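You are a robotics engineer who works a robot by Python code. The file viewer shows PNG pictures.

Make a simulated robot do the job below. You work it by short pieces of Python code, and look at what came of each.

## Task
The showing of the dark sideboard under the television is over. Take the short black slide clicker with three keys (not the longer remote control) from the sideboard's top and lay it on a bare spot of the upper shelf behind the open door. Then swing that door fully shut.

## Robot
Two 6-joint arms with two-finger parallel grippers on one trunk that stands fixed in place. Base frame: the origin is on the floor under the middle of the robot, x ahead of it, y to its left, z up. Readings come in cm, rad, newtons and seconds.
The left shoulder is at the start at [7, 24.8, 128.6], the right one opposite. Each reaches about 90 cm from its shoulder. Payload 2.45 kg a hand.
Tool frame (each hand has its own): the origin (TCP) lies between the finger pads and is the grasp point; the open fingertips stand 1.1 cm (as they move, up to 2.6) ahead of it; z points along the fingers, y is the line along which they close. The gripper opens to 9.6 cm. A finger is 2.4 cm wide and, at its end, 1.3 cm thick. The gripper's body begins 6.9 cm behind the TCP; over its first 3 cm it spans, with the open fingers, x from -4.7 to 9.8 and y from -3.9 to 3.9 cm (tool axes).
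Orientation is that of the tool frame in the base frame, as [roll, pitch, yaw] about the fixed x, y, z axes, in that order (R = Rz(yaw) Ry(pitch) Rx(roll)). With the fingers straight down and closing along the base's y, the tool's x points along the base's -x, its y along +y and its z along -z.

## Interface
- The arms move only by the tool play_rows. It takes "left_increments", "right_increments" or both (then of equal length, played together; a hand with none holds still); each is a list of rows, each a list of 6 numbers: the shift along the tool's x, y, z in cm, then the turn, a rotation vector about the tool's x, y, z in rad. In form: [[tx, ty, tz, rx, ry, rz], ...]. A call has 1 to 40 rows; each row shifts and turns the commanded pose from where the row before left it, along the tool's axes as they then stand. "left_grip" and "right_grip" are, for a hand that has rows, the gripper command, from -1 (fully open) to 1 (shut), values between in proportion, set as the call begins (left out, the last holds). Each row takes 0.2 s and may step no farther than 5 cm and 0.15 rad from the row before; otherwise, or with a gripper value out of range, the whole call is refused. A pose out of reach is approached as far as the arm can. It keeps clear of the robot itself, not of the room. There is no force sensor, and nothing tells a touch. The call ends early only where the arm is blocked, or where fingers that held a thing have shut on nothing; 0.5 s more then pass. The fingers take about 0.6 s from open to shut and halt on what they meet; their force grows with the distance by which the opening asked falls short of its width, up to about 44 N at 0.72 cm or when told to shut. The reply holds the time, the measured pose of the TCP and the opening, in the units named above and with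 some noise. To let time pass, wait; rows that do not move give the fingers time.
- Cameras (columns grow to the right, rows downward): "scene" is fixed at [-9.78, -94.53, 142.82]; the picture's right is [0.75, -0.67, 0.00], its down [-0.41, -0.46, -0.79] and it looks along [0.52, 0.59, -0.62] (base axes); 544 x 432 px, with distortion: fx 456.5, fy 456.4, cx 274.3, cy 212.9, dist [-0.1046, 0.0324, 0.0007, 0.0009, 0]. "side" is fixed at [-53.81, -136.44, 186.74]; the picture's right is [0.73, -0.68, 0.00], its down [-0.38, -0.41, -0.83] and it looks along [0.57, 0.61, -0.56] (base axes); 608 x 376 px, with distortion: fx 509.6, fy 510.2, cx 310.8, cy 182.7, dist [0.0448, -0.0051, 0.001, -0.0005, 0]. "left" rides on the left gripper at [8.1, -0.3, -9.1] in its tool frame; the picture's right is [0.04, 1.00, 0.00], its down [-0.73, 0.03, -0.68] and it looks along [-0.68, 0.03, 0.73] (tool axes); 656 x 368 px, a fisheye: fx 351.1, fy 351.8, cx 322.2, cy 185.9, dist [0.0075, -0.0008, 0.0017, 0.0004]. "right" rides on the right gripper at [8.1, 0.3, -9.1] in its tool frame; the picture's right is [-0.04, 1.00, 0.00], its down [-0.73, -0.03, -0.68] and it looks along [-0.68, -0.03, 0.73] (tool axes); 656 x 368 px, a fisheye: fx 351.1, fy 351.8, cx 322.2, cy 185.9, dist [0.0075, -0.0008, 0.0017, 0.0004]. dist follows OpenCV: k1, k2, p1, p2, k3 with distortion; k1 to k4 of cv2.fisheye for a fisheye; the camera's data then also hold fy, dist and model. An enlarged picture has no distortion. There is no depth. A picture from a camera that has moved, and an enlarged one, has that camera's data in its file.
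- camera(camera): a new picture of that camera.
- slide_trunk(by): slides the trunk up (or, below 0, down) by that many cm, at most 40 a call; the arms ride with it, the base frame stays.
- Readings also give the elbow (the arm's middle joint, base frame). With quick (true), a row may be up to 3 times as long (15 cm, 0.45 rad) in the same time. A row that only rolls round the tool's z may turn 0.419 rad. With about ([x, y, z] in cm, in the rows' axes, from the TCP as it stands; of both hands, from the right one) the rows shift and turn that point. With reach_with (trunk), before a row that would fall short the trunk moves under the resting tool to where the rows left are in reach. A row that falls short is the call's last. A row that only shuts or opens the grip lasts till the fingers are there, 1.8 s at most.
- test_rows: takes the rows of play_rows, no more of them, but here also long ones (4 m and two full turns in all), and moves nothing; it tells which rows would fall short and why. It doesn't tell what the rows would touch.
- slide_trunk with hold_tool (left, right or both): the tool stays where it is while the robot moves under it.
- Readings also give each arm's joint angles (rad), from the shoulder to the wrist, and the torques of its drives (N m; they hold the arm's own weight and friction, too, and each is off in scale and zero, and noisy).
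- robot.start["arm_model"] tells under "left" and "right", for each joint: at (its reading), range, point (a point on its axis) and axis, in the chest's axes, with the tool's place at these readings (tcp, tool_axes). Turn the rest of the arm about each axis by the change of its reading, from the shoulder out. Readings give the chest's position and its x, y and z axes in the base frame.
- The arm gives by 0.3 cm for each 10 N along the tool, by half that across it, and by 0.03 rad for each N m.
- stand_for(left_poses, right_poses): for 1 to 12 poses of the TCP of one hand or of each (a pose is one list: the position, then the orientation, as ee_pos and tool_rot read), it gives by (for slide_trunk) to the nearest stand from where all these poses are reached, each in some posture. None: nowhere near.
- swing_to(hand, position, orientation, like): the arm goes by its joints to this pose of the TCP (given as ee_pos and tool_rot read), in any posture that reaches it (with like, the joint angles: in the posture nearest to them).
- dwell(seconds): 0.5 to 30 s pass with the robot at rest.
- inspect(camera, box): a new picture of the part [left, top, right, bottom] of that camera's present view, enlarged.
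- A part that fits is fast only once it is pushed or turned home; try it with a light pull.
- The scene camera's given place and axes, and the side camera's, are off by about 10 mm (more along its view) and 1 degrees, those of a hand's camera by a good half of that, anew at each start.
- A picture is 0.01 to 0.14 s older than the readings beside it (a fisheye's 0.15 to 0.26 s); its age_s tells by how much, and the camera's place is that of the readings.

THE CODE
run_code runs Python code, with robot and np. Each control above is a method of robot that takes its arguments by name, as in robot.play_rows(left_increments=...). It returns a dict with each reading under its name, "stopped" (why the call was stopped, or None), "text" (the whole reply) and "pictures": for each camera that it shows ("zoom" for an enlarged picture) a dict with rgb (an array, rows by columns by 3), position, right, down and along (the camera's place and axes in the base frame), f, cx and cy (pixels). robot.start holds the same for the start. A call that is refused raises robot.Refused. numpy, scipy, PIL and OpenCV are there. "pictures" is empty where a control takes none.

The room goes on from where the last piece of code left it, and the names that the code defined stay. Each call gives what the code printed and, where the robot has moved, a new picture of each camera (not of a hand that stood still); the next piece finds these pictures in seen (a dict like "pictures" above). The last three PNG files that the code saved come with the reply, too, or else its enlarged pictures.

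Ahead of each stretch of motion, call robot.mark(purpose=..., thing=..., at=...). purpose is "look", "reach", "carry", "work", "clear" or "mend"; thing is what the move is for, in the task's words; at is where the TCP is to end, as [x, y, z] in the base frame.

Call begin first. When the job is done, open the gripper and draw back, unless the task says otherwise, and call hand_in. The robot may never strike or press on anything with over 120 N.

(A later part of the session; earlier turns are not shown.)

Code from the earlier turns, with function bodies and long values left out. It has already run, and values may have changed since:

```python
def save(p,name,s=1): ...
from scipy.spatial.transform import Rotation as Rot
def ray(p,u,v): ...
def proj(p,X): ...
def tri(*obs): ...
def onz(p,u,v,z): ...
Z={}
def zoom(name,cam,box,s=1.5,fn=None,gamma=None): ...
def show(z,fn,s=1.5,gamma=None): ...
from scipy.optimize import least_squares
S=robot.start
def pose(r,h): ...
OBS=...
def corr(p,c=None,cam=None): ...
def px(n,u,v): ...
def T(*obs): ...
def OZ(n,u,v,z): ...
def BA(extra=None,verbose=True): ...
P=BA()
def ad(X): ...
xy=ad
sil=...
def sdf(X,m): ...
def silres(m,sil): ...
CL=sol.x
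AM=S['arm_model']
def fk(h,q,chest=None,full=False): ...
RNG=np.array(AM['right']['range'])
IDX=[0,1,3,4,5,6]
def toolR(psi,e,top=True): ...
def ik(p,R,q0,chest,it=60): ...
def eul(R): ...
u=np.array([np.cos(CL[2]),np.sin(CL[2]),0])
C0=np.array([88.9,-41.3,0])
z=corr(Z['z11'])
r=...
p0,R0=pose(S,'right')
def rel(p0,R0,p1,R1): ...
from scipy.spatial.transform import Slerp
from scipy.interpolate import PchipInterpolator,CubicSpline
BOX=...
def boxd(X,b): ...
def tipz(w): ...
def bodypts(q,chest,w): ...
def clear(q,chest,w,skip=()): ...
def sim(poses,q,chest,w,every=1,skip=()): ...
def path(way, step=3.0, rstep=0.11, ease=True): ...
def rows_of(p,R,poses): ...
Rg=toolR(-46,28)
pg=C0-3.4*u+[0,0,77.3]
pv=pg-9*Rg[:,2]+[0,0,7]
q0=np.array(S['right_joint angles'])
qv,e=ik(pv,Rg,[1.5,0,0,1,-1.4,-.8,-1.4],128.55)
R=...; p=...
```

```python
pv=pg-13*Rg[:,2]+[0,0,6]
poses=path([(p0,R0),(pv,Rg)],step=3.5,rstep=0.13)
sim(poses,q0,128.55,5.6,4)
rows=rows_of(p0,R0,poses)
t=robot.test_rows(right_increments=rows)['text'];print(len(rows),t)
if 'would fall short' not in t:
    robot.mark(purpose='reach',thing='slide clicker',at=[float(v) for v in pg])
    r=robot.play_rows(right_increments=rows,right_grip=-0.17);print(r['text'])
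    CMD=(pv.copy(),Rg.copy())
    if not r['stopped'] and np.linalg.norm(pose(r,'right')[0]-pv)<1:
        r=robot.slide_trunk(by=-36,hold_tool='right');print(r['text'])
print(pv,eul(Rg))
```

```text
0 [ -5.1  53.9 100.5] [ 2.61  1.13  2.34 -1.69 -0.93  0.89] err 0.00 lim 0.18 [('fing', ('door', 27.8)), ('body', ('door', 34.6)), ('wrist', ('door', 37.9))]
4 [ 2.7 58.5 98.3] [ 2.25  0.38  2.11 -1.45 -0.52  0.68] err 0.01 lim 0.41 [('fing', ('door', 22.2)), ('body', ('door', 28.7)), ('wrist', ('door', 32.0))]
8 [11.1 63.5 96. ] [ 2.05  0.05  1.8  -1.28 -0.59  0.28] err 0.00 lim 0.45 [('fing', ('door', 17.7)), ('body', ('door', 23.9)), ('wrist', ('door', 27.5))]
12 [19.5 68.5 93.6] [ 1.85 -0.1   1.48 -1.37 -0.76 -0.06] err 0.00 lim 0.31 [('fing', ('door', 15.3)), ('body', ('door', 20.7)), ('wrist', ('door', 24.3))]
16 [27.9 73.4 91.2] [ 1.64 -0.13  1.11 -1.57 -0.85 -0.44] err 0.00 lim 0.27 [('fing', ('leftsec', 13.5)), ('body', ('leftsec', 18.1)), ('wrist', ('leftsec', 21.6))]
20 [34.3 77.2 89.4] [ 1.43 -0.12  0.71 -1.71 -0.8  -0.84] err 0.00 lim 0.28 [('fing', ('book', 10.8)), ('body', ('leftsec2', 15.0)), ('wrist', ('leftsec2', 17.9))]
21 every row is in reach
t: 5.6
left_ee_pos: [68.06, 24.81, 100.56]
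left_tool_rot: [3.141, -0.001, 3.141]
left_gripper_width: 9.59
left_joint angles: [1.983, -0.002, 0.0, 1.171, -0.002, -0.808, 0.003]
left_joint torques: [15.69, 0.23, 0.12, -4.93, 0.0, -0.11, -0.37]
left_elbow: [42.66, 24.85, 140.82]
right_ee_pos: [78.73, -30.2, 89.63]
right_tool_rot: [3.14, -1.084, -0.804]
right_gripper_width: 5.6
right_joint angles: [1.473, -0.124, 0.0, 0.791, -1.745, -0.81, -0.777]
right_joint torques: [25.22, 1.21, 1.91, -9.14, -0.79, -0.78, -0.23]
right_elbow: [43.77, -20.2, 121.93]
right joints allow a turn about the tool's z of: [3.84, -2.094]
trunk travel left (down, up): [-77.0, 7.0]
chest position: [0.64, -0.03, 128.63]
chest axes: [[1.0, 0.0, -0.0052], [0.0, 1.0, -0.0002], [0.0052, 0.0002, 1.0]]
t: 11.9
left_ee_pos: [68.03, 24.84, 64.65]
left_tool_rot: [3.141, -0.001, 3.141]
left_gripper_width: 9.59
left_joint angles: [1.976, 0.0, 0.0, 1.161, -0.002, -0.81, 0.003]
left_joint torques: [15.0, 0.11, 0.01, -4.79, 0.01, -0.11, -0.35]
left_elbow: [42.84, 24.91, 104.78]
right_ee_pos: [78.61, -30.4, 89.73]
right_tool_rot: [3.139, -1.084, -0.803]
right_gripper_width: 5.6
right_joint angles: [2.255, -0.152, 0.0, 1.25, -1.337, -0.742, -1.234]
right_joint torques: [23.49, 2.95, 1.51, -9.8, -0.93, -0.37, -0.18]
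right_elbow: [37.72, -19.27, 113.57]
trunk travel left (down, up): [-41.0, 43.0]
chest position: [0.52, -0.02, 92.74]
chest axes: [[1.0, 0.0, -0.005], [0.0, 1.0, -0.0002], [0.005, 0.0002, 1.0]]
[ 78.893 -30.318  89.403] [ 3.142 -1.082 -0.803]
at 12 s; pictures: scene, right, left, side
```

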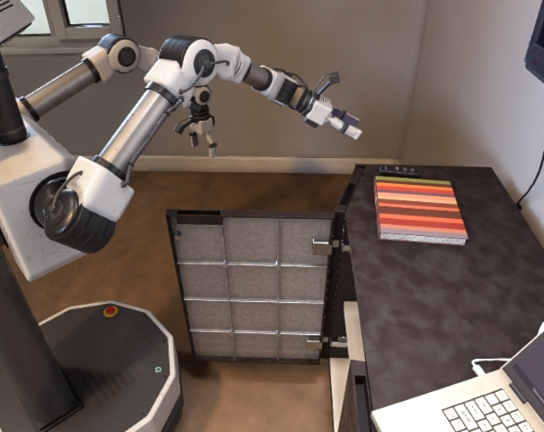

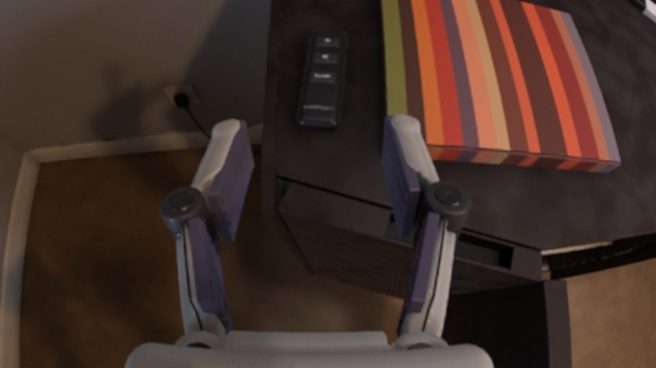

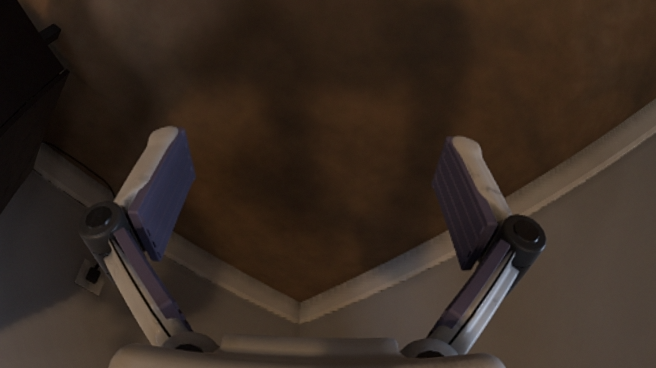

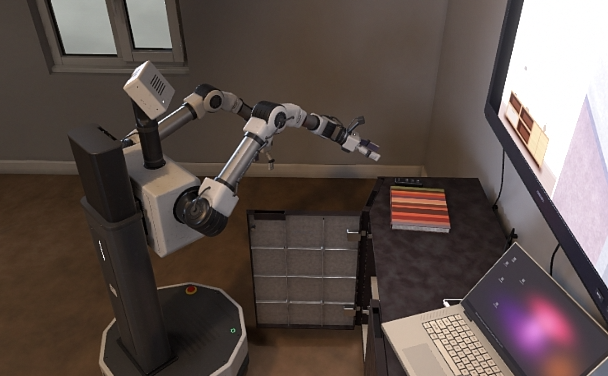

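```python
R1=r
def zoom(name,cam,box,s=1.5,fn=None,gamma=None):
    rr=robot.inspect(camera=cam,box=box);z=rr['pictures']['zoom'];z['cam']=cam;Z[name]=z;z['s']=s
    z['rd']=rr if 'right_ee_pos' in rr else r
    show(z,fn or name+'.png',s,gamma);return z
zoom('y1','right',[205,10,435,240],1.6,gamma=0.55)
zoom('y2','right',[280,20,370,140],1.6,gamma=0.55)
zoom('y3','scene',[310,90,390,150],2,gamma=0.7)
print(Z['y1']['rd']['text'])
for n in ('blank','up','down','topO','topI','bookFL'): print(n,(proj(corr(Z['y1']),P[n])+.5)*1.6-.5,(proj(corr(Z['y2']),P[n])+.5)*1.6-.5)
p,R=pose(r,'right')
for sx in (1,-1):
    for sy in (1,-1):
        X=p+R@[1.18*sx,2.8*sy,tipz(5.6)];print(sx,sy,tipz(5.6),(proj(corr(Z['y1']),X)+.5)*1.6-.5,(proj(corr(Z['y3']),X)+.5)*2-.5)
```

```text
t: 11.9
left_ee_pos: [68.03, 24.84, 64.65]
left_tool_rot: [3.141, -0.001, 3.141]
left_gripper_width: 9.59
left_joint angles: [1.976, 0.0, 0.0, 1.161, -0.002, -0.81, 0.003]
left_joint torques: [15.0, 0.11, 0.01, -4.79, 0.01, -0.11, -0.35]
left_elbow: [42.84, 24.91, 104.78]
right_ee_pos: [78.61, -30.4, 89.73]
right_tool_rot: [3.139, -1.084, -0.803]
right_gripper_width: 5.6
right_joint angles: [2.255, -0.152, 0.0, 1.25, -1.337, -0.742, -1.234]
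right_joint torques: [23.49, 2.95, 1.51, -9.8, -0.93, -0.37, -0.18]
right_elbow: [37.72, -19.27, 113.57]
trunk travel left (down, up): [-41.0, 43.0]
chest position: [0.52, -0.02, 92.74]
chest axes: [[1.0, 0.0, -0.005], [0.0, 1.0, -0.0002], [0.005, 0.0002, 1.0]]
blank [[544.998 360.458]] [[519.468 529.778]]
up [[561.129 272.579]] [[550.934 358.353]]
down [[565.616 196.728]] [[559.686 210.389]]
topO [[284.575 909.724]] [[  11.459 1601.233]]
topI [[346.775 915.027]] [[ 132.794 1611.578]]
bookFL [[813.698 638.373]] [[1043.622 1071.908]]
1 1 2.33267440456208 [[819.919 527.409]] [[700.193 581.253]]
1 -1 2.33267440456208 [[237.203 544.062]] [[672.991 453.185]]
-1 1 2.33267440456208 [[797.41  719.493]] [[630.637 677.377]]
-1 -1 2.33267440456208 [[276.261 732.535]] [[606.25  547.179]]
at 12 s; pictures: y1.png, y2.png, y3.png
```

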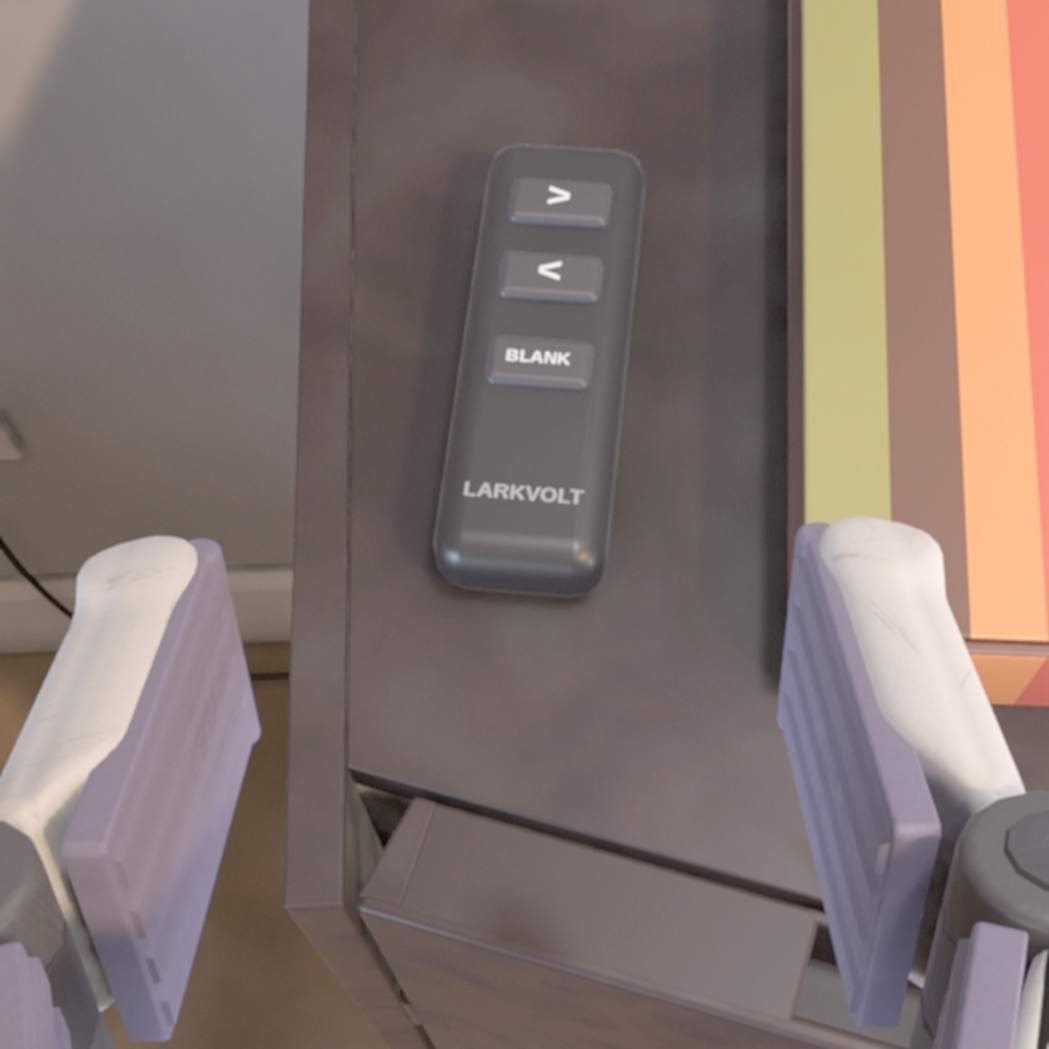

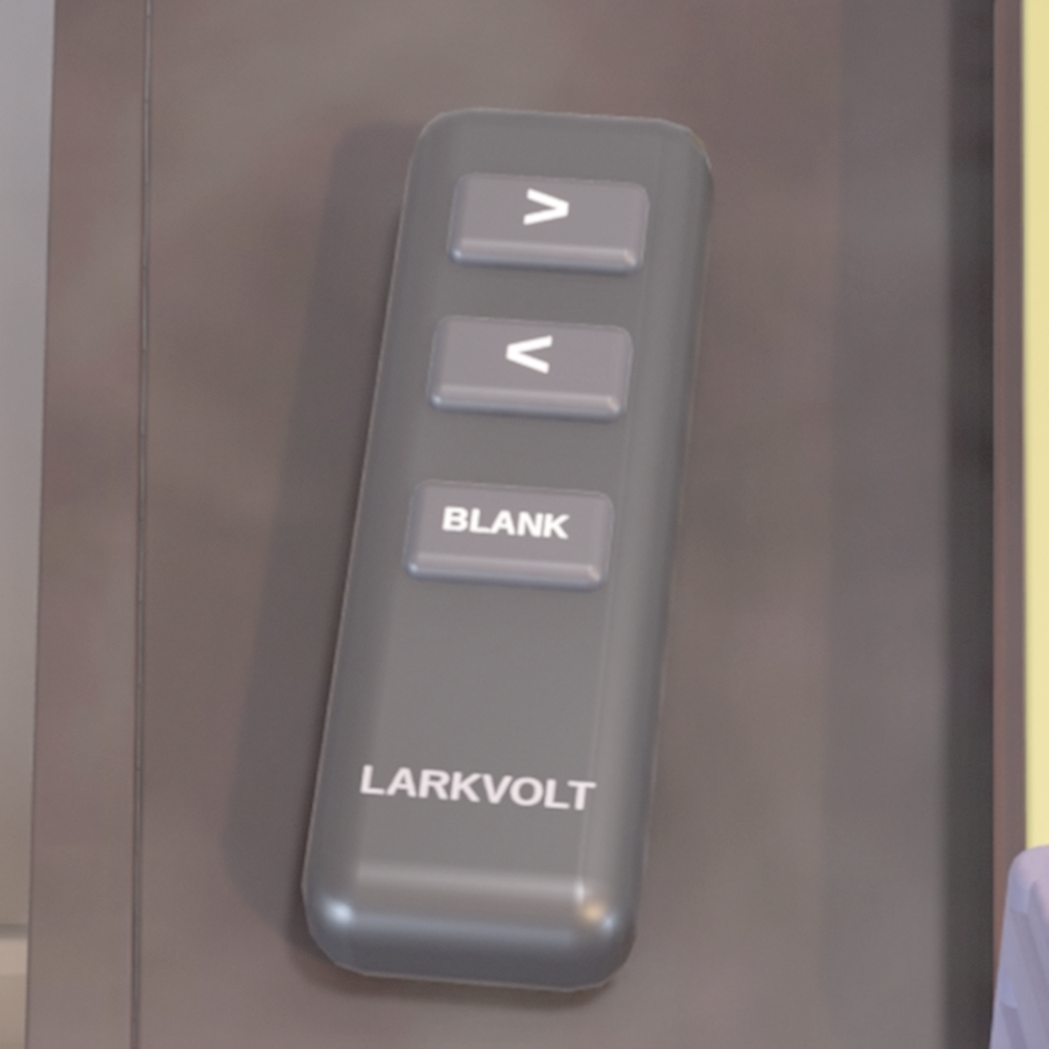

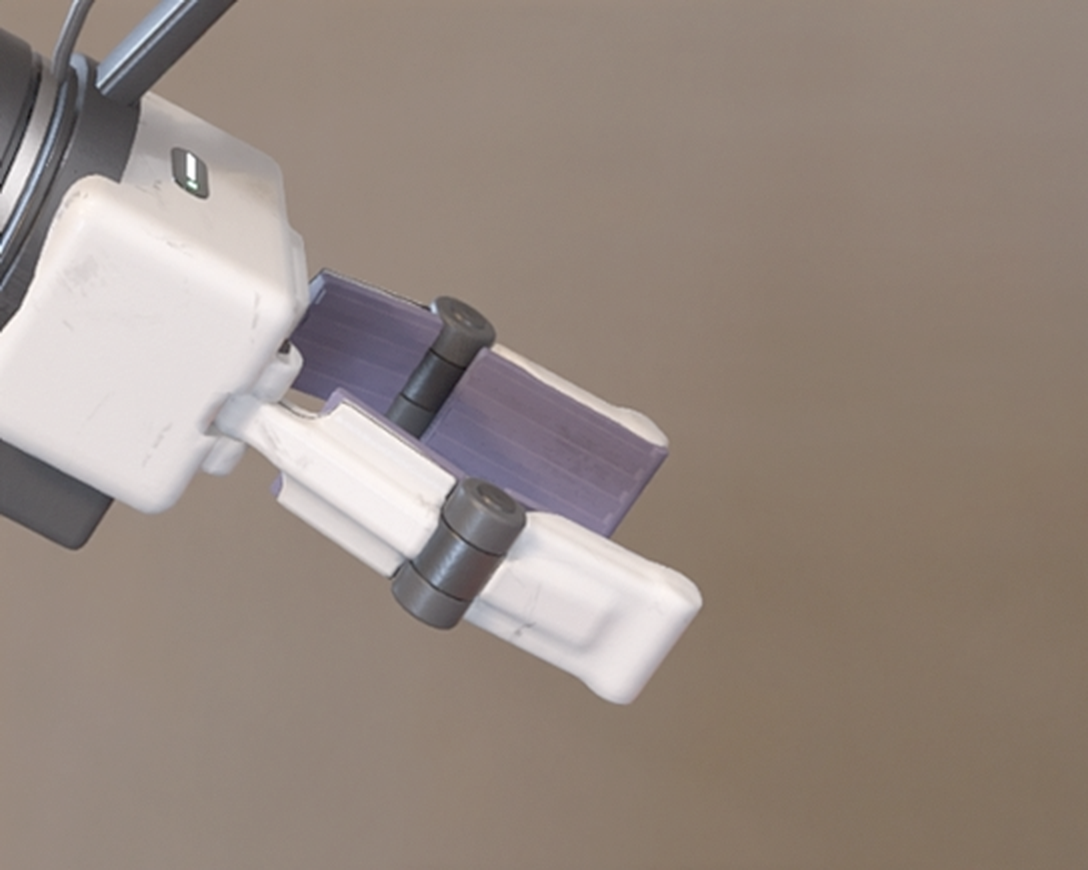

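```python
OBS['blank']=[('z16',486,364),('z17',541,580),('z2',283,150),('y2',505,523)]
OBS['up']=[('z16',645,378),('z17',437,617),('z2',326,153),('y2',530,354)]
OBS['down']=[('z16',785,390),('z17',352,654),('z2',366,157),('y2',546,207)]
OBS['topO'].append(('y1',286,907));OBS['topI'].append(('y1',342,906))
OBS['L']=[('z16',266,322),('z17',726,533),('y2',366,781)];OBS['T']=[('z16',269,401),('z17',647,483),('y2',580,795)]
OBS['lpockO']=[('z15',276,537),('y1',793,1017),('z3',497,94)]
OBS['lpockI']=[('z15',214,556),('y1',817,922),('z3',443,109)]
P=BA()
sil['y2']=[(470,108),(430,122),(408,170),(370,400),(335,650),(302,885),(315,940),(360,974),(470,984),(580,990),(620,968),(636,925),(660,680),(690,400),(713,190),(700,140),(660,120),(560,113)]
sol=least_squares(silres,[88.7,-41,np.radians(-53),10.6,3.3,2,0.6],args=(sil,),diff_step=1e-4)
CL=sol.x;print(CL,np.degrees(CL[2]),ad([CL[0],CL[1],0]),np.abs(sol.fun).max())
print('book edge',[ad(OZ('y1',a,b,P['bookFL'][2])) for a,b in((802,5),(805,520))])
print('book foot',ad(OZ('z17',630,198,P['topO'][2])),ad(OZ('z17',635,322,P['bookFL'][2])))
```

```text
cost 27.973205896046252 pad [1.179 4.832 1.067] kn [ 1.306  6.096 -3.57 ]
scene [ 1.033  0.883 -2.38   0.015  0.015  0.015]
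side [-0.405  0.177 -1.193  0.006  0.004  0.004]
right [ 0.263 -0.045 -0.608 -0.002  0.001 -0.005]
left [ 0.271  0.311 -0.091  0.006 -0.002 -0.003]
blank [ 88.618 -40.655  76.919]
up [ 89.94  -42.473  76.894]
down [ 91.158 -44.046  76.927]
bookFL [ 80.391 -39.309  77.142]
topO [ 84.633 -28.955  74.775]
topI [ 83.786 -29.724  74.79 ]
roomF [196.279  21.116  -0.105]
roomB [198.222  21.134   9.72 ]
doorFO [32.307 -9.945 74.59 ]
doorFI [ 30.954 -11.819  74.568]
pockI [ 40.94  -21.581  74.624]
pockO [ 42.275 -20.218  74.592]
stud [ 32.249 -13.434  67.445]
b1 [ 41.275 -21.155  56.921]
b2 [ 51.375 -31.34   56.929]
b3 [ 41.27  -21.141  27.592]
b4 [ 51.389 -31.331  27.596]
shelfL [ 65.582 -44.472  42.719]
rdoor [ 31.807 -70.884  74.566]
botL [ 64.257 -42.932  14.46 ]
bookNL [ 61.909 -54.384  77.082]
ldoor [ 62.968 -39.945  74.569]
L [ 87.66 -37.48  76.63]
T [ 85.869 -38.844  76.654]
lpockO [ 75.872 -34.046  74.756]
lpockI [ 76.721 -35.799  74.743]
big ('topI', 'z15') [-0.762  2.506]
big ('shelfL', 'z4') [-0.193  2.603]
[ 89.093 -41.295  -0.926  11.097   3.613   1.983   0.907] -53.059832408415886 [33.799 92.198  0.   ] 0.08044901661271553
book edge [array([ 27.56 , 100.468,  77.142]), array([28.788, 87.103, 77.142])]
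book foot [29.097 84.418 74.775] [28.941 84.313 77.142]
at 12 s; pictures: none, as the robot has not moved
```

```python
u=np.array([np.cos(CL[2]),np.sin(CL[2]),0]);C0=np.array([CL[0],CL[1],0])
Rg=toolR(-47,26);pg=C0-2.1*u-1.2*np.array([np.cos(np.radians(-47)),np.sin(np.radians(-47)),0])+[0,0,77.2]
p1=pg-3.0*Rg[:,2]+[0,0,0.8]
p,R=pose(r,'right')
poses=path([(p,R),(p1,Rg)],step=3)
q=sim(poses+[(pg,Rg)],r['right_joint angles'],92.7,5.6)
rows=rows_of(p,R,poses)
t=robot.test_rows(right_increments=rows+[rel(p1,Rg,pg,Rg)])['text'];print(t,pg,ad(pg))
if 'would fall short' not in t:
    robot.mark(purpose='reach',thing='slide clicker',at=[float(v) for v in pg])
    r=robot.play_rows(right_increments=rows);print(r['text'],p1,eul(Rg))
    zoom('y4','right',[190,0,450,260],1.6,gamma=0.55)
    zoom('y5','scene',[345,130,435,200],2,gamma=0.6)
```

```text
0 [34.1 77.7 89. ] [ 2.22 -0.14  1.21 -1.35 -0.75 -1.24] err 0.00 lim 0.26 [('fing', ('book', 10.2)), ('body', ('leftsec2', 14.4)), ('wrist', ('leftsec2', 17.3))]
1 [34.1 79.  87.6] [ 2.17 -0.12  1.17 -1.37 -0.75 -1.23] err 0.00 lim 0.28 [('fing', ('book', 8.5)), ('body', ('leftsec2', 12.5)), ('wrist', ('leftsec2', 15.5))]
2 [34.1 80.8 85.5] [ 2.11 -0.09  1.1  -1.41 -0.75 -1.23] err 0.00 lim 0.31 [('fing', ('book', 6.3)), ('body', ('leftsec2', 10.0)), ('wrist', ('leftsec2', 12.9))]
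3 [34.2 82.5 83.5] [ 2.04 -0.07  1.02 -1.43 -0.75 -1.23] err 0.00 lim 0.33 [('fing', ('book', 4.3)), ('body', ('leftsec2', 7.6)), ('wrist', ('leftsec2', 10.3))]
4 [34.2 84.3 81.5] [ 1.96 -0.05  0.93 -1.44 -0.74 -1.25] err 0.00 lim 0.35 [('fing', ('book', 2.4)), ('body', ('leftsec2', 5.5)), ('wrist', ('leftsec2', 7.8))]
5 [34.2 85.6 80. ] [ 1.9  -0.03  0.85 -1.43 -0.74 -1.28] err 0.00 lim 0.37 [('fing', ('book', 1.4)), ('body', ('leftsec2', 4.0)), ('wrist', ('leftsec2', 6.2))]
6 [34.2 86.2 79.3] [ 1.87 -0.03  0.81 -1.43 -0.74 -1.3 ] err 0.00 lim 0.38 [('fing', ('book', 1.2)), ('body', ('leftsec2', 3.3)), ('wrist', ('leftsec2', 5.4))]
7 [34.1 88.9 77.2] [ 1.74  0.01  0.58 -1.34 -0.74 -1.45] err 0.00 lim 0.41 [('fing', ('leftsec2', 0.3)), ('body', ('leftsec2', 1.2)), ('wrist', ('leftsec2', 3.3))]
every row is in reach [ 87.013 -38.739  77.2  ] [34.135 88.92  77.2  ]
t: 14.5
left_ee_pos: [68.03, 24.82, 64.63]
left_tool_rot: [3.141, -0.001, 3.141]
left_gripper_width: 9.59
left_joint angles: [1.976, -0.002, 0.0, 1.162, -0.002, -0.81, 0.003]
left_joint torques: [15.42, 0.28, 0.01, -4.39, 0.0, -0.08, -0.35]
left_elbow: [42.84, 24.91, 104.78]
right_ee_pos: [85.34, -36.51, 79.29]
right_tool_rot: [3.136, -1.116, -0.807]
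right_gripper_width: 5.6
right_joint angles: [1.888, -0.03, 0.0, 0.841, -1.445, -0.737, -1.274]
right_joint torques: [26.75, 0.87, 1.6, -10.74, -0.92, -0.4, -0.22]
right_elbow: [43.59, -23.66, 101.57]
right joints allow a turn about the tool's z of: [4.189, -1.571]
trunk travel left (down, up): [-41.0, 43.0]
chest position: [0.54, -0.04, 92.74]
chest axes: [[1.0, 0.0, -0.0053], [0.0, 1.0, 0.0], [0.0053, 0.0, 1.0]] [ 85.174 -36.767  79.315] [ 3.142 -1.117 -0.82 ]
at 15 s; pictures: scene, right, side, y4.png, y5.png
```

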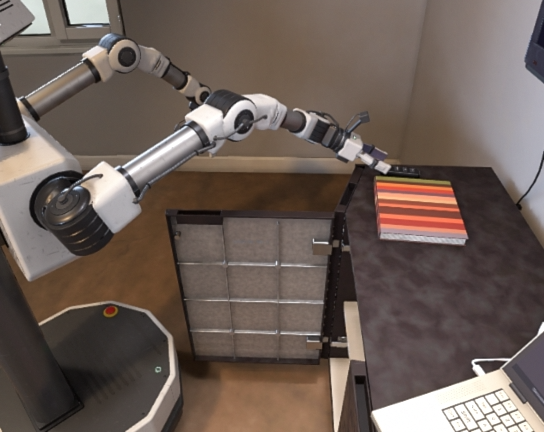

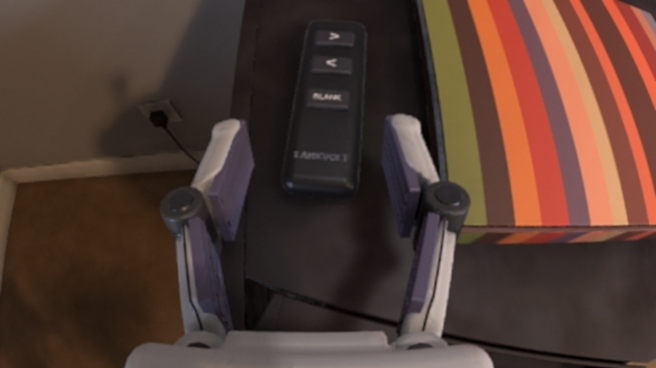

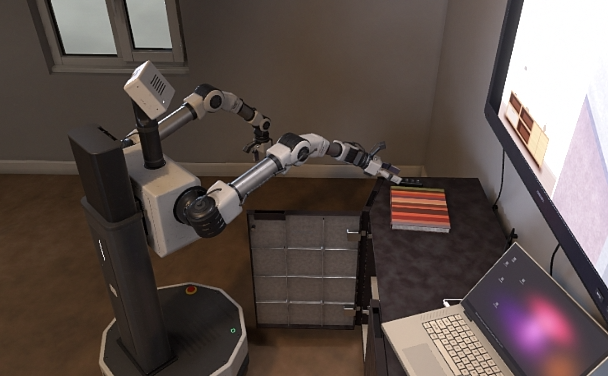

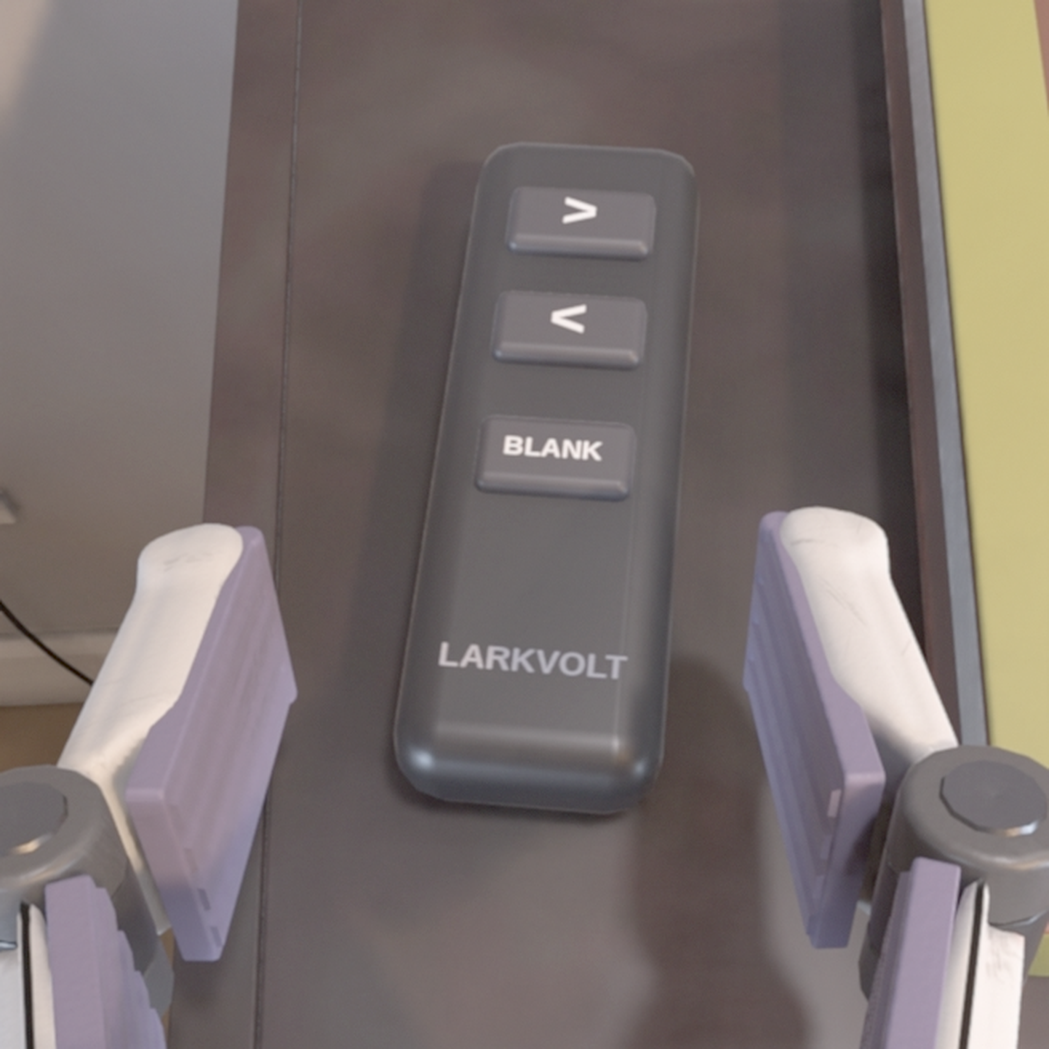

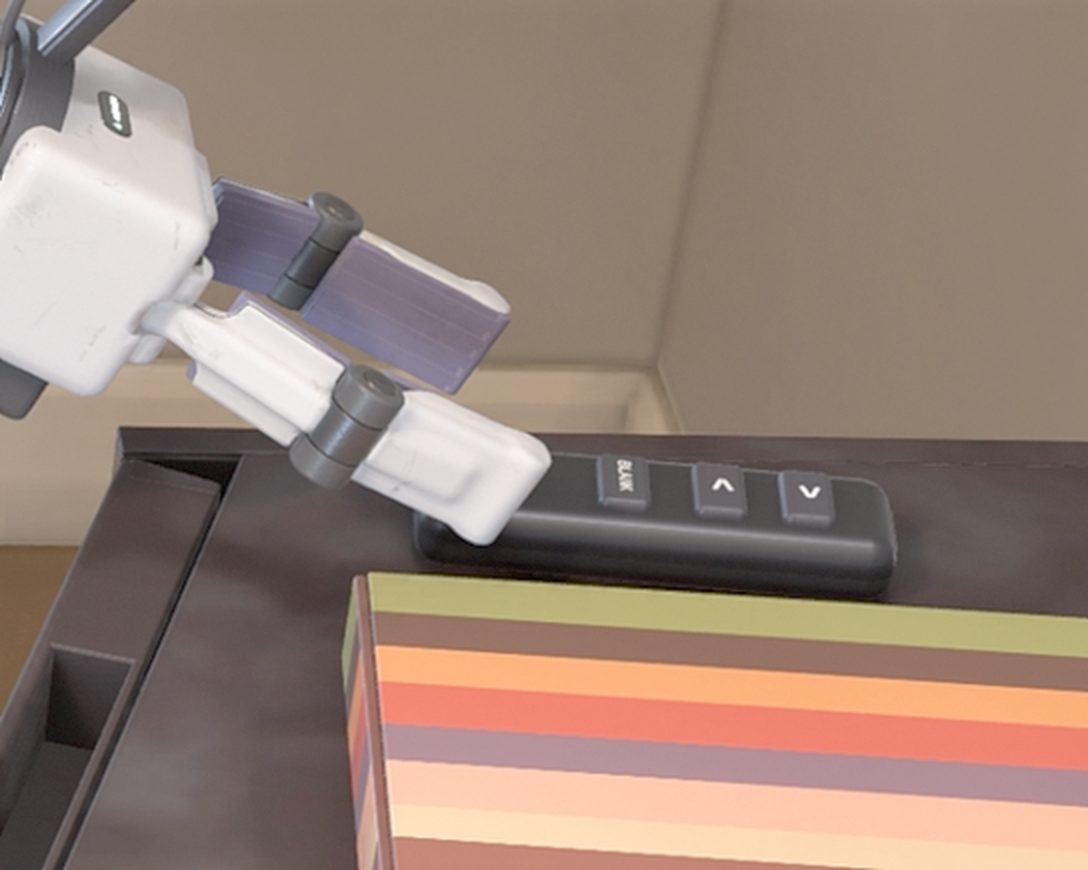

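```python
chk=[]
for n,a,b in (('blank',(552,448),(626,476)),('up',(569,318),(722,485)),('down',(579,210),(810,492))):
    X,e=T(('y4',*a),('y5',*b));X2,e2=T(('y4',*a),OBS[n][-1]);print(n,X,e,X2,P[n]);chk.append(X-P[n])
dX=np.mean(chk,0);print(dX)
if np.abs(dX).max()<0.25:
    pg2=pg+dX+xy([-0.1,0,0])
    p,R=pose(r,'right')
    poses=path([(p,R),(pg2,Rg)],step=1.5)
    r=robot.play_rows(right_increments=rows_of(p,R,poses));print(r['right_ee_pos'],r['right_tool_rot'],r['right_joint torques'],r['stopped'],pg2)
    if not r['stopped'] and np.linalg.norm(pose(r,'right')[0]-pg2)<0.5:
        r=robot.play_rows(right_increments=[[0]*6],right_grip=1);print(r['text'])
    zoom('y6','right',[190,0,450,260],1.6,gamma=0.55)
    zoom('y7','scene',[345,130,435,200],2,gamma=0.6)
```

```text
blank [ 88.455 -40.77   77.063] [0.01, 0.01] [ 88.055 -40.221  77.933] [ 88.618 -40.655  76.919]
up [ 89.749 -42.558  77.078] [0.02, 0.02] [ 86.402 -38.854  82.85 ] [ 89.94  -42.473  76.894]
down [ 90.981 -44.147  77.08 ] [0.02, 0.02] [ 89.441 -42.328  79.495] [ 91.158 -44.046  76.927]
[-0.177 -0.1    0.16 ]
[86.65, -39.09, 77.17] [-3.132, -1.113, -0.83] [28.43, 1.66, 1.71, -10.22, -1.04, -0.14, -0.2] None [ 86.765 -38.91   77.36 ]
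t: 17.5
left_ee_pos: [68.03, 24.82, 64.64]
left_tool_rot: [3.141, -0.001, 3.141]
left_gripper_width: 9.59
left_joint angles: [1.976, -0.002, 0.0, 1.162, -0.002, -0.81, 0.003]
left_joint torques: [15.43, 0.4, 0.08, -4.75, 0.02, -0.1, -0.37]
left_elbow: [42.84, 24.91, 104.78]
right_ee_pos: [86.66, -39.02, 77.41]
right_tool_rot: [-3.136, -1.111, -0.828]
right_gripper_width: 3.61
right_joint angles: [1.787, 0.01, 0.0, 0.674, -1.389, -0.724, -1.374]
right_joint torques: [25.81, 2.0, 1.98, -9.94, -0.62, -0.03, -0.11]
right_elbow: [44.48, -25.52, 98.01]
right joints allow a turn about the tool's z of: [4.363, -1.571]
trunk travel left (down, up): [-41.0, 43.0]
chest position: [0.53, -0.04, 92.74]
chest axes: [[1.0, -0.0001, -0.0051], [0.0001, 1.0, 0.0], [0.0051, 0.0, 1.0]]
at 18 s; pictures: scene, right, side, y6.png, y7.png
```

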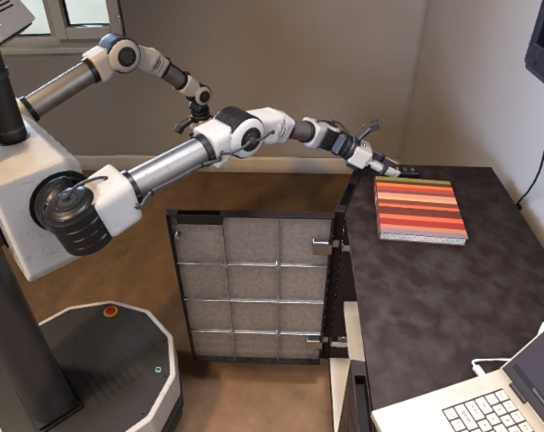

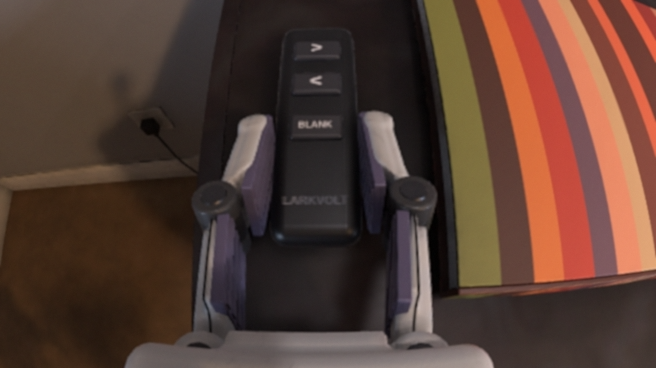

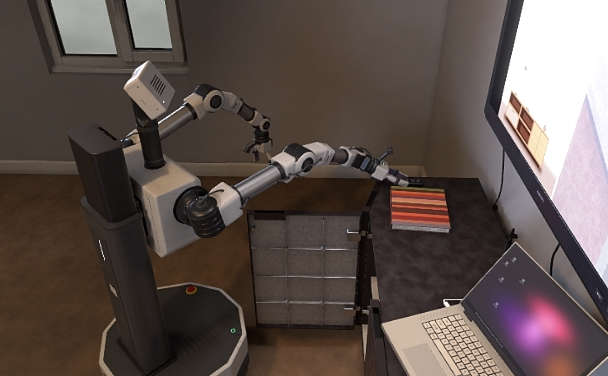

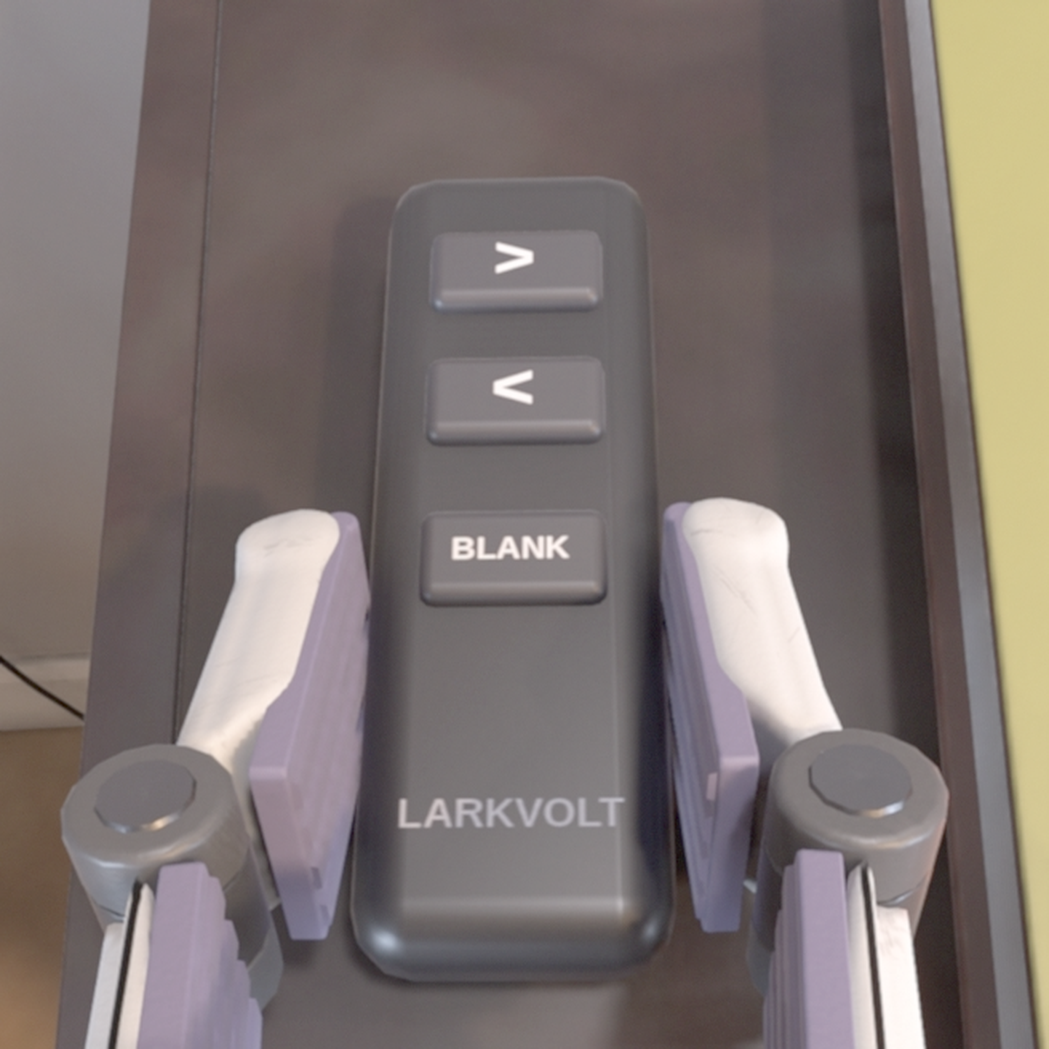

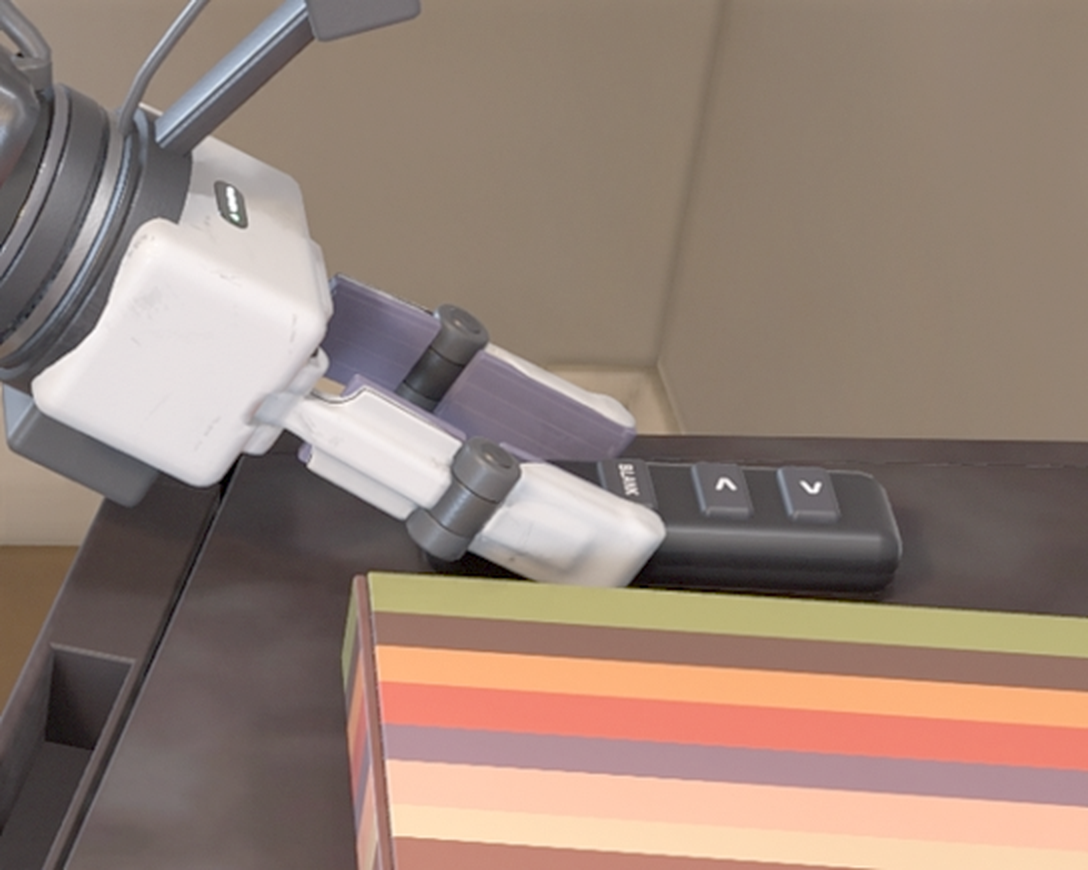

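```python
pG,RG=pose(r,'right');rG=r
h=RG[:,2].copy();h[2]=0;h/=np.linalg.norm(h);l=np.cross([0,0,1],h)
CLK=np.array([RG.T@(h*a+l*b+[0,0,z-pG[2]]) for a in(-2.3,3,8.9) for b in(-1.85,1.85) for z in(74.8,77.1)])
_bp=bodypts;HOLD=True
def bodypts(q,chest,w):
    G=_bp(q,chest,w)
    if HOLD:
        p,R=fk('right',q,chest);G['clk']=(p+CLK@R.T,0)
    return G
for name,ch,way in (
 ('A',92.7,[(pG,RG),(xy([34,85.5,83]),toolR(-48,26)),(xy([20,73,85]),toolR(-60,26)),(xy([-8,65,81]),toolR(-80,26)),(xy([-14,64.5,70]),toolR(-80,26)),(xy([-14,66,55]),toolR(-72,26))]),
 ('B',101.7,[(pG+[0,0,9],RG),(xy([15,72,85]),toolR(-60,26)),(xy([-8,64,79]),toolR(-72,26)),(xy([-13,63.5,68]),toolR(-72,26)),(xy([-13,66,54]),toolR(-68,26))])):
    print(name);sim(path(way,step=3.5),r['right_joint angles'],ch,3.6,2)
```

```text
A
0 [33.8 88.3 78.7] [ 1.8   0.    0.67 -1.36 -0.74 -1.41] err 0.00 lim 0.40 [('clk', ('leftsec2', 1.3)), ('fing', ('book', 1.6)), ('body', ('book', 2.5))]
2 [34.  85.2 83.1] [ 1.96 -0.04  0.87 -1.38 -0.77 -1.33] err 0.00 lim 0.36 [('fing', ('book', 4.2)), ('clk', ('book', 4.2)), ('body', ('leftsec2', 7.1))]
4 [30.8 80.5 84.3] [ 2.12 -0.08  1.19 -1.46 -0.83 -1.1 ] err 0.00 lim 0.32 [('clk', ('book', 4.4)), ('fing', ('book', 4.7)), ('body', ('leftsec2', 8.6))]
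6 [24.4 75.5 84.9] [ 2.28 -0.1   1.55 -1.56 -0.86 -0.84] err 0.00 lim 0.30 [('clk', ('book', 5.0)), ('fing', ('book', 6.9)), ('body', ('leftsec', 10.5))]
8 [18.2 72.2 85. ] [ 2.39 -0.08  1.79 -1.62 -0.9  -0.67] err 0.00 lim 0.32 [('clk', ('book', 5.2)), ('fing', ('leftsec', 7.9)), ('body', ('door', 9.0))]
10 [11.4 69.6 84.6] [ 2.46 -0.02  2.   -1.71 -0.97 -0.52] err 0.00 lim 0.38 [('clk', ('book', 5.8)), ('fing', ('door', 7.6)), ('body', ('door', 8.6))]
12 [ 4.  67.5 83.8] [ 2.52  0.12  2.19 -1.82 -1.1  -0.38] err 0.00 lim 0.33 [('clk', ('top', 6.4)), ('body', ('door', 8.1)), ('fing', ('top', 8.5))]
14 [-2.8 65.9 82.6] [ 2.55  0.32  2.33 -1.93 -1.29 -0.3 ] err 0.00 lim 0.19 [('clk', ('top', 5.3)), ('fing', ('top', 8.6)), ('body', ('door', 10.6))]
16 [-8.1 65.  81. ] [ 2.55  0.54  2.4  -2.01 -1.48 -0.28] err 0.00 lim 0.12 [('clk', ('top', 4.0)), ('fing', ('top', 8.2)), ('fore', ('door', 12.6))]
18 [-12.3  64.6  75.9] [ 2.45  0.8   2.44 -2.23 -1.67 -0.26] err 0.00 lim 0.08 [('clk', ('top', 2.1)), ('fing', ('top', 6.7)), ('fore', ('door', 12.0))]
20 [-14.   64.5  68.9] [ 2.2   0.82  2.38 -2.37 -1.66 -0.1 ] err 0.00 lim 0.13 [('clk', ('top', 4.6)), ('fing', ('top', 7.6)), ('fore', ('door', 11.0))]
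22 [-14.   65.   62.2] [ 1.94  0.72  2.27 -2.47 -1.59  0.06] err 0.00 lim 0.24 [('clk', ('catch', 5.9)), ('fing', ('rightsec', 10.7)), ('fore', ('door', 11.7))]
24 [-14.   65.8  56.3] [ 1.74  0.63  2.13 -2.52 -1.52  0.17] err 0.00 lim 0.34 [('clk', ('rightsec', 6.4)), ('fing', ('rightsec', 10.1)), ('cam', ('top', 12.0))]
25 [-14.  66.  55.] [ 1.7   0.61  2.1  -2.53 -1.5   0.19] err 0.00 lim 0.33 [('clk', ('rightsec', 6.5)), ('fing', ('rightsec', 10.0)), ('cam', ('top', 12.2))]
B
0 [32.9 87.9 86.4] [ 1.82  0.01  0.75 -1.43 -0.73 -1.31] err 0.00 lim 0.41 [('clk', ('book', 6.7)), ('fing', ('book', 7.0)), ('body', ('book', 8.4))]
2 [28.9 83.1 86.3] [ 1.99 -0.01  1.17 -1.65 -0.78 -0.95] err 0.00 lim 0.39 [('clk', ('book', 6.4)), ('fing', ('book', 6.7)), ('body', ('leftsec2', 10.3))]
4 [23.8 78.2 85.9] [ 2.12 -0.03  1.5  -1.77 -0.85 -0.68] err 0.00 lim 0.37 [('clk', ('book', 6.0)), ('fing', ('book', 6.6)), ('body', ('leftsec', 10.3))]
6 [18.4 74.  85.4] [ 2.2  -0.03  1.75 -1.85 -0.92 -0.47] err 0.00 lim 0.37 [('clk', ('book', 5.5)), ('fing', ('book', 8.3)), ('body', ('door', 9.4))]
8 [12.6 70.8 84.7] [ 2.24  0.    1.96 -1.93 -1.   -0.3 ] err 0.00 lim 0.41 [('clk', ('book', 5.3)), ('fing', ('door', 7.7)), ('body', ('door', 8.7))]
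10 [ 5.7 67.9 83.6] [ 2.27  0.11  2.16 -2.04 -1.13 -0.14] err 0.00 lim 0.35 [('clk', ('top', 6.3)), ('body', ('door', 7.7)), ('fing', ('top', 8.2))]
12 [-1.4 65.6 81.9] [ 2.24  0.29  2.32 -2.17 -1.32 -0.03] err 0.00 lim 0.19 [('clk', ('top', 4.6)), ('fing', ('top', 8.6)), ('body', ('door', 9.8))]
14 [-7.1 64.1 79.6] [ 2.19  0.5   2.4  -2.28 -1.5   0.01] err 0.00 lim 0.12 [('clk', ('top', 3.1)), ('fing', ('top', 8.7)), ('fore', ('door', 12.4))]
16 [-11.   63.7  75. ] [ 2.04  0.64  2.38 -2.43 -1.61  0.05] err 0.00 lim 0.14 [('clk', ('top', 2.6)), ('fing', ('top', 7.7)), ('fore', ('door', 12.3))]
18 [-13.   63.5  67.8] [ 1.79  0.61  2.25 -2.49 -1.58  0.2 ] err 0.00 lim 0.27 [('clk', ('top', 5.8)), ('fing', ('top', 9.2)), ('fore', ('door', 11.9))]
20 [-13.   64.2  61.1] [ 1.59  0.51  2.07 -2.51 -1.5   0.3 ] err 0.00 lim 0.36 [('clk', ('catch', 7.7)), ('fore', ('door', 11.8)), ('fing', ('rightsec', 11.8))]
22 [-13.   65.7  55.2] [ 1.43  0.45  1.87 -2.51 -1.41  0.33] err 0.00 lim 0.36 [('clk', ('rightsec', 8.0)), ('fore', ('door', 10.8)), ('fing', ('rightsec', 10.9))]
23 [-13.  66.  54.] [ 1.4   0.44  1.82 -2.51 -1.39  0.33] err 0.00 lim 0.36 [('clk', ('rightsec', 8.0)), ('fore', ('door', 10.6)), ('fing', ('rightsec', 10.8))]
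at 18 s; pictures: none, as the robot has not moved
```

```python
way=[(pG,RG),(xy([34,86,83]),toolR(-48,26)),(xy([20,73.5,85]),toolR(-62,26)),(xy([-7,65,82]),toolR(-86,28)),(xy([-14,64.2,71]),toolR(-86,28)),(xy([-13.5,66.5,58]),toolR(-74,26)),(xy([-13.5,72.5,51.5]),toolR(-67,26.3))]
poses=path(way,step=3.3)
sim(poses,r['right_joint angles'],92.7,3.6,2)
rows=rows_of(pG,RG,poses)
t=robot.test_rows(right_increments=rows)['text'];print(len(rows),t,np.linalg.norm(np.array(rows)[:,:3],axis=1).max())
if 'would fall short' not in t:
    robot.mark(purpose='carry',thing='slide clicker',at=[float(v) for v in xy([-14,82,45.4])])
    r=robot.play_rows(right_increments=rows);print(r['text'],way[-1][0],eul(way[-1][1]))
    zoom('y8','right',[190,0,450,260],1.6,gamma=0.7)
    zoom('y9','right',[60,0,600,340],1.6,gamma=0.7)
    zoom('y10','scene',[260,270,400,400],2,gamma=0.7)
```

```text
0 [33.8 88.4 78.7] [ 1.8   0.    0.66 -1.36 -0.74 -1.41] err 0.00 lim 0.41 [('clk', ('leftsec2', 1.3)), ('fing', ('book', 1.6)), ('body', ('book', 2.5))]
2 [34.  85.8 83.1] [ 1.94 -0.03  0.84 -1.37 -0.77 -1.35] err 0.00 lim 0.37 [('fing', ('book', 4.1)), ('clk', ('book', 4.2)), ('body', ('book', 6.8))]
4 [31.  81.4 84.2] [ 2.09 -0.07  1.13 -1.44 -0.84 -1.14] err 0.00 lim 0.33 [('clk', ('book', 4.3)), ('fing', ('book', 4.7)), ('body', ('leftsec2', 8.3))]
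6 [25.  76.5 84.8] [ 2.25 -0.09  1.48 -1.52 -0.88 -0.89] err 0.00 lim 0.31 [('clk', ('book', 5.0)), ('fing', ('book', 6.3)), ('body', ('leftsec', 10.2))]
8 [19. 73. 85.] [ 2.36 -0.09  1.72 -1.57 -0.92 -0.72] err 0.00 lim 0.32 [('clk', ('book', 5.1)), ('fing', ('leftsec', 8.0)), ('body', ('door', 9.2))]
10 [12.7 70.4 84.8] [ 2.44 -0.04  1.91 -1.61 -0.97 -0.59] err 0.00 lim 0.36 [('clk', ('book', 5.6)), ('fing', ('door', 7.7)), ('body', ('door', 8.9))]
12 [ 5.8 68.1 84.2] [ 2.5   0.06  2.09 -1.68 -1.06 -0.46] err 0.00 lim 0.42 [('clk', ('top', 6.7)), ('body', ('door', 8.4)), ('fing', ('top', 8.5))]
14 [-0.8 66.3 83.4] [ 2.54  0.22  2.23 -1.75 -1.2  -0.37] err 0.00 lim 0.28 [('clk', ('top', 5.8)), ('fing', ('top', 8.7)), ('body', ('door', 9.7))]
16 [-6.3 65.1 82.2] [ 2.57  0.41  2.31 -1.82 -1.35 -0.32] err 0.00 lim 0.20 [('clk', ('top', 5.0)), ('fing', ('top', 8.7)), ('body', ('door', 12.1))]
18 [-10.9  64.5  78.6] [ 2.52  0.65  2.38 -2.   -1.54 -0.26] err 0.00 lim 0.13 [('clk', ('top', 2.9)), ('fing', ('top', 7.7)), ('fore', ('door', 12.2))]
20 [-13.9  64.2  72. ] [ 2.33  0.8   2.38 -2.18 -1.62 -0.15] err 0.00 lim 0.13 [('clk', ('top', 3.2)), ('fing', ('top', 6.9)), ('fore', ('door', 10.6))]
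22 [-13.8  64.7  65.5] [ 2.08  0.73  2.31 -2.33 -1.57  0.01] err 0.00 lim 0.20 [('clk', ('catch', 4.8)), ('fing', ('top', 9.6)), ('fore', ('door', 10.2))]
24 [-13.5  66.2  59. ] [ 1.84  0.65  2.17 -2.46 -1.51  0.12] err 0.00 lim 0.34 [('clk', ('rightsec', 6.6)), ('fing', ('rightsec', 10.4)), ('cam', ('top', 11.1))]
26 [-13.5  69.6  53.8] [ 1.7   0.64  1.99 -2.58 -1.42  0.11] err 0.00 lim 0.28 [('clk', ('rightsec', 7.3)), ('fing', ('rightsec', 9.0)), ('cam', ('top', 9.5))]
28 [-13.5  72.5  51.5] [ 1.64  0.64  1.86 -2.64 -1.34  0.09] err 0.00 lim 0.22 [('clk', ('shelf', 5.9)), ('fing', ('shelf', 6.8)), ('cam', ('top', 8.8))]
29 every row is in reach 3.980840882975005
t: 24.6
left_ee_pos: [67.9, 24.7, 64.59]
left_tool_rot: [3.139, -0.001, 3.141]
left_gripper_width: 9.59
left_joint angles: [1.972, 0.0, 0.0, 1.157, -0.002, -0.812, 0.003]
left_joint torques: [15.83, 0.07, -0.08, -4.59, -0.02, -0.07, -0.34]
left_elbow: [42.84, 24.87, 104.92]
right_ee_pos: [41.68, -60.82, 51.05]
right_tool_rot: [-3.139, -1.113, -1.17]
right_gripper_width: 3.61
right_joint angles: [1.627, 0.637, 0.0, 1.862, -2.639, -1.349, 0.103]
right_joint torques: [16.34, 0.49, 0.97, -3.57, -0.03, -1.24, -0.13]
right_elbow: [37.33, -47.15, 91.48]
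right joints allow a turn about the tool's z of: [2.793, -2.967]
trunk travel left (down, up): [-41.0, 43.0]
chest position: [0.46, -0.16, 92.83]
chest axes: [[1.0, 0.0, -0.0044], [0.0, 1.0, 0.0012], [0.0044, -0.0012, 1.0]] [ 41.719 -60.811  51.5  ] [ 3.142 -1.112 -1.169]
at 25 s; pictures: scene, right, side, y8.png, y9.png, y10.png
```

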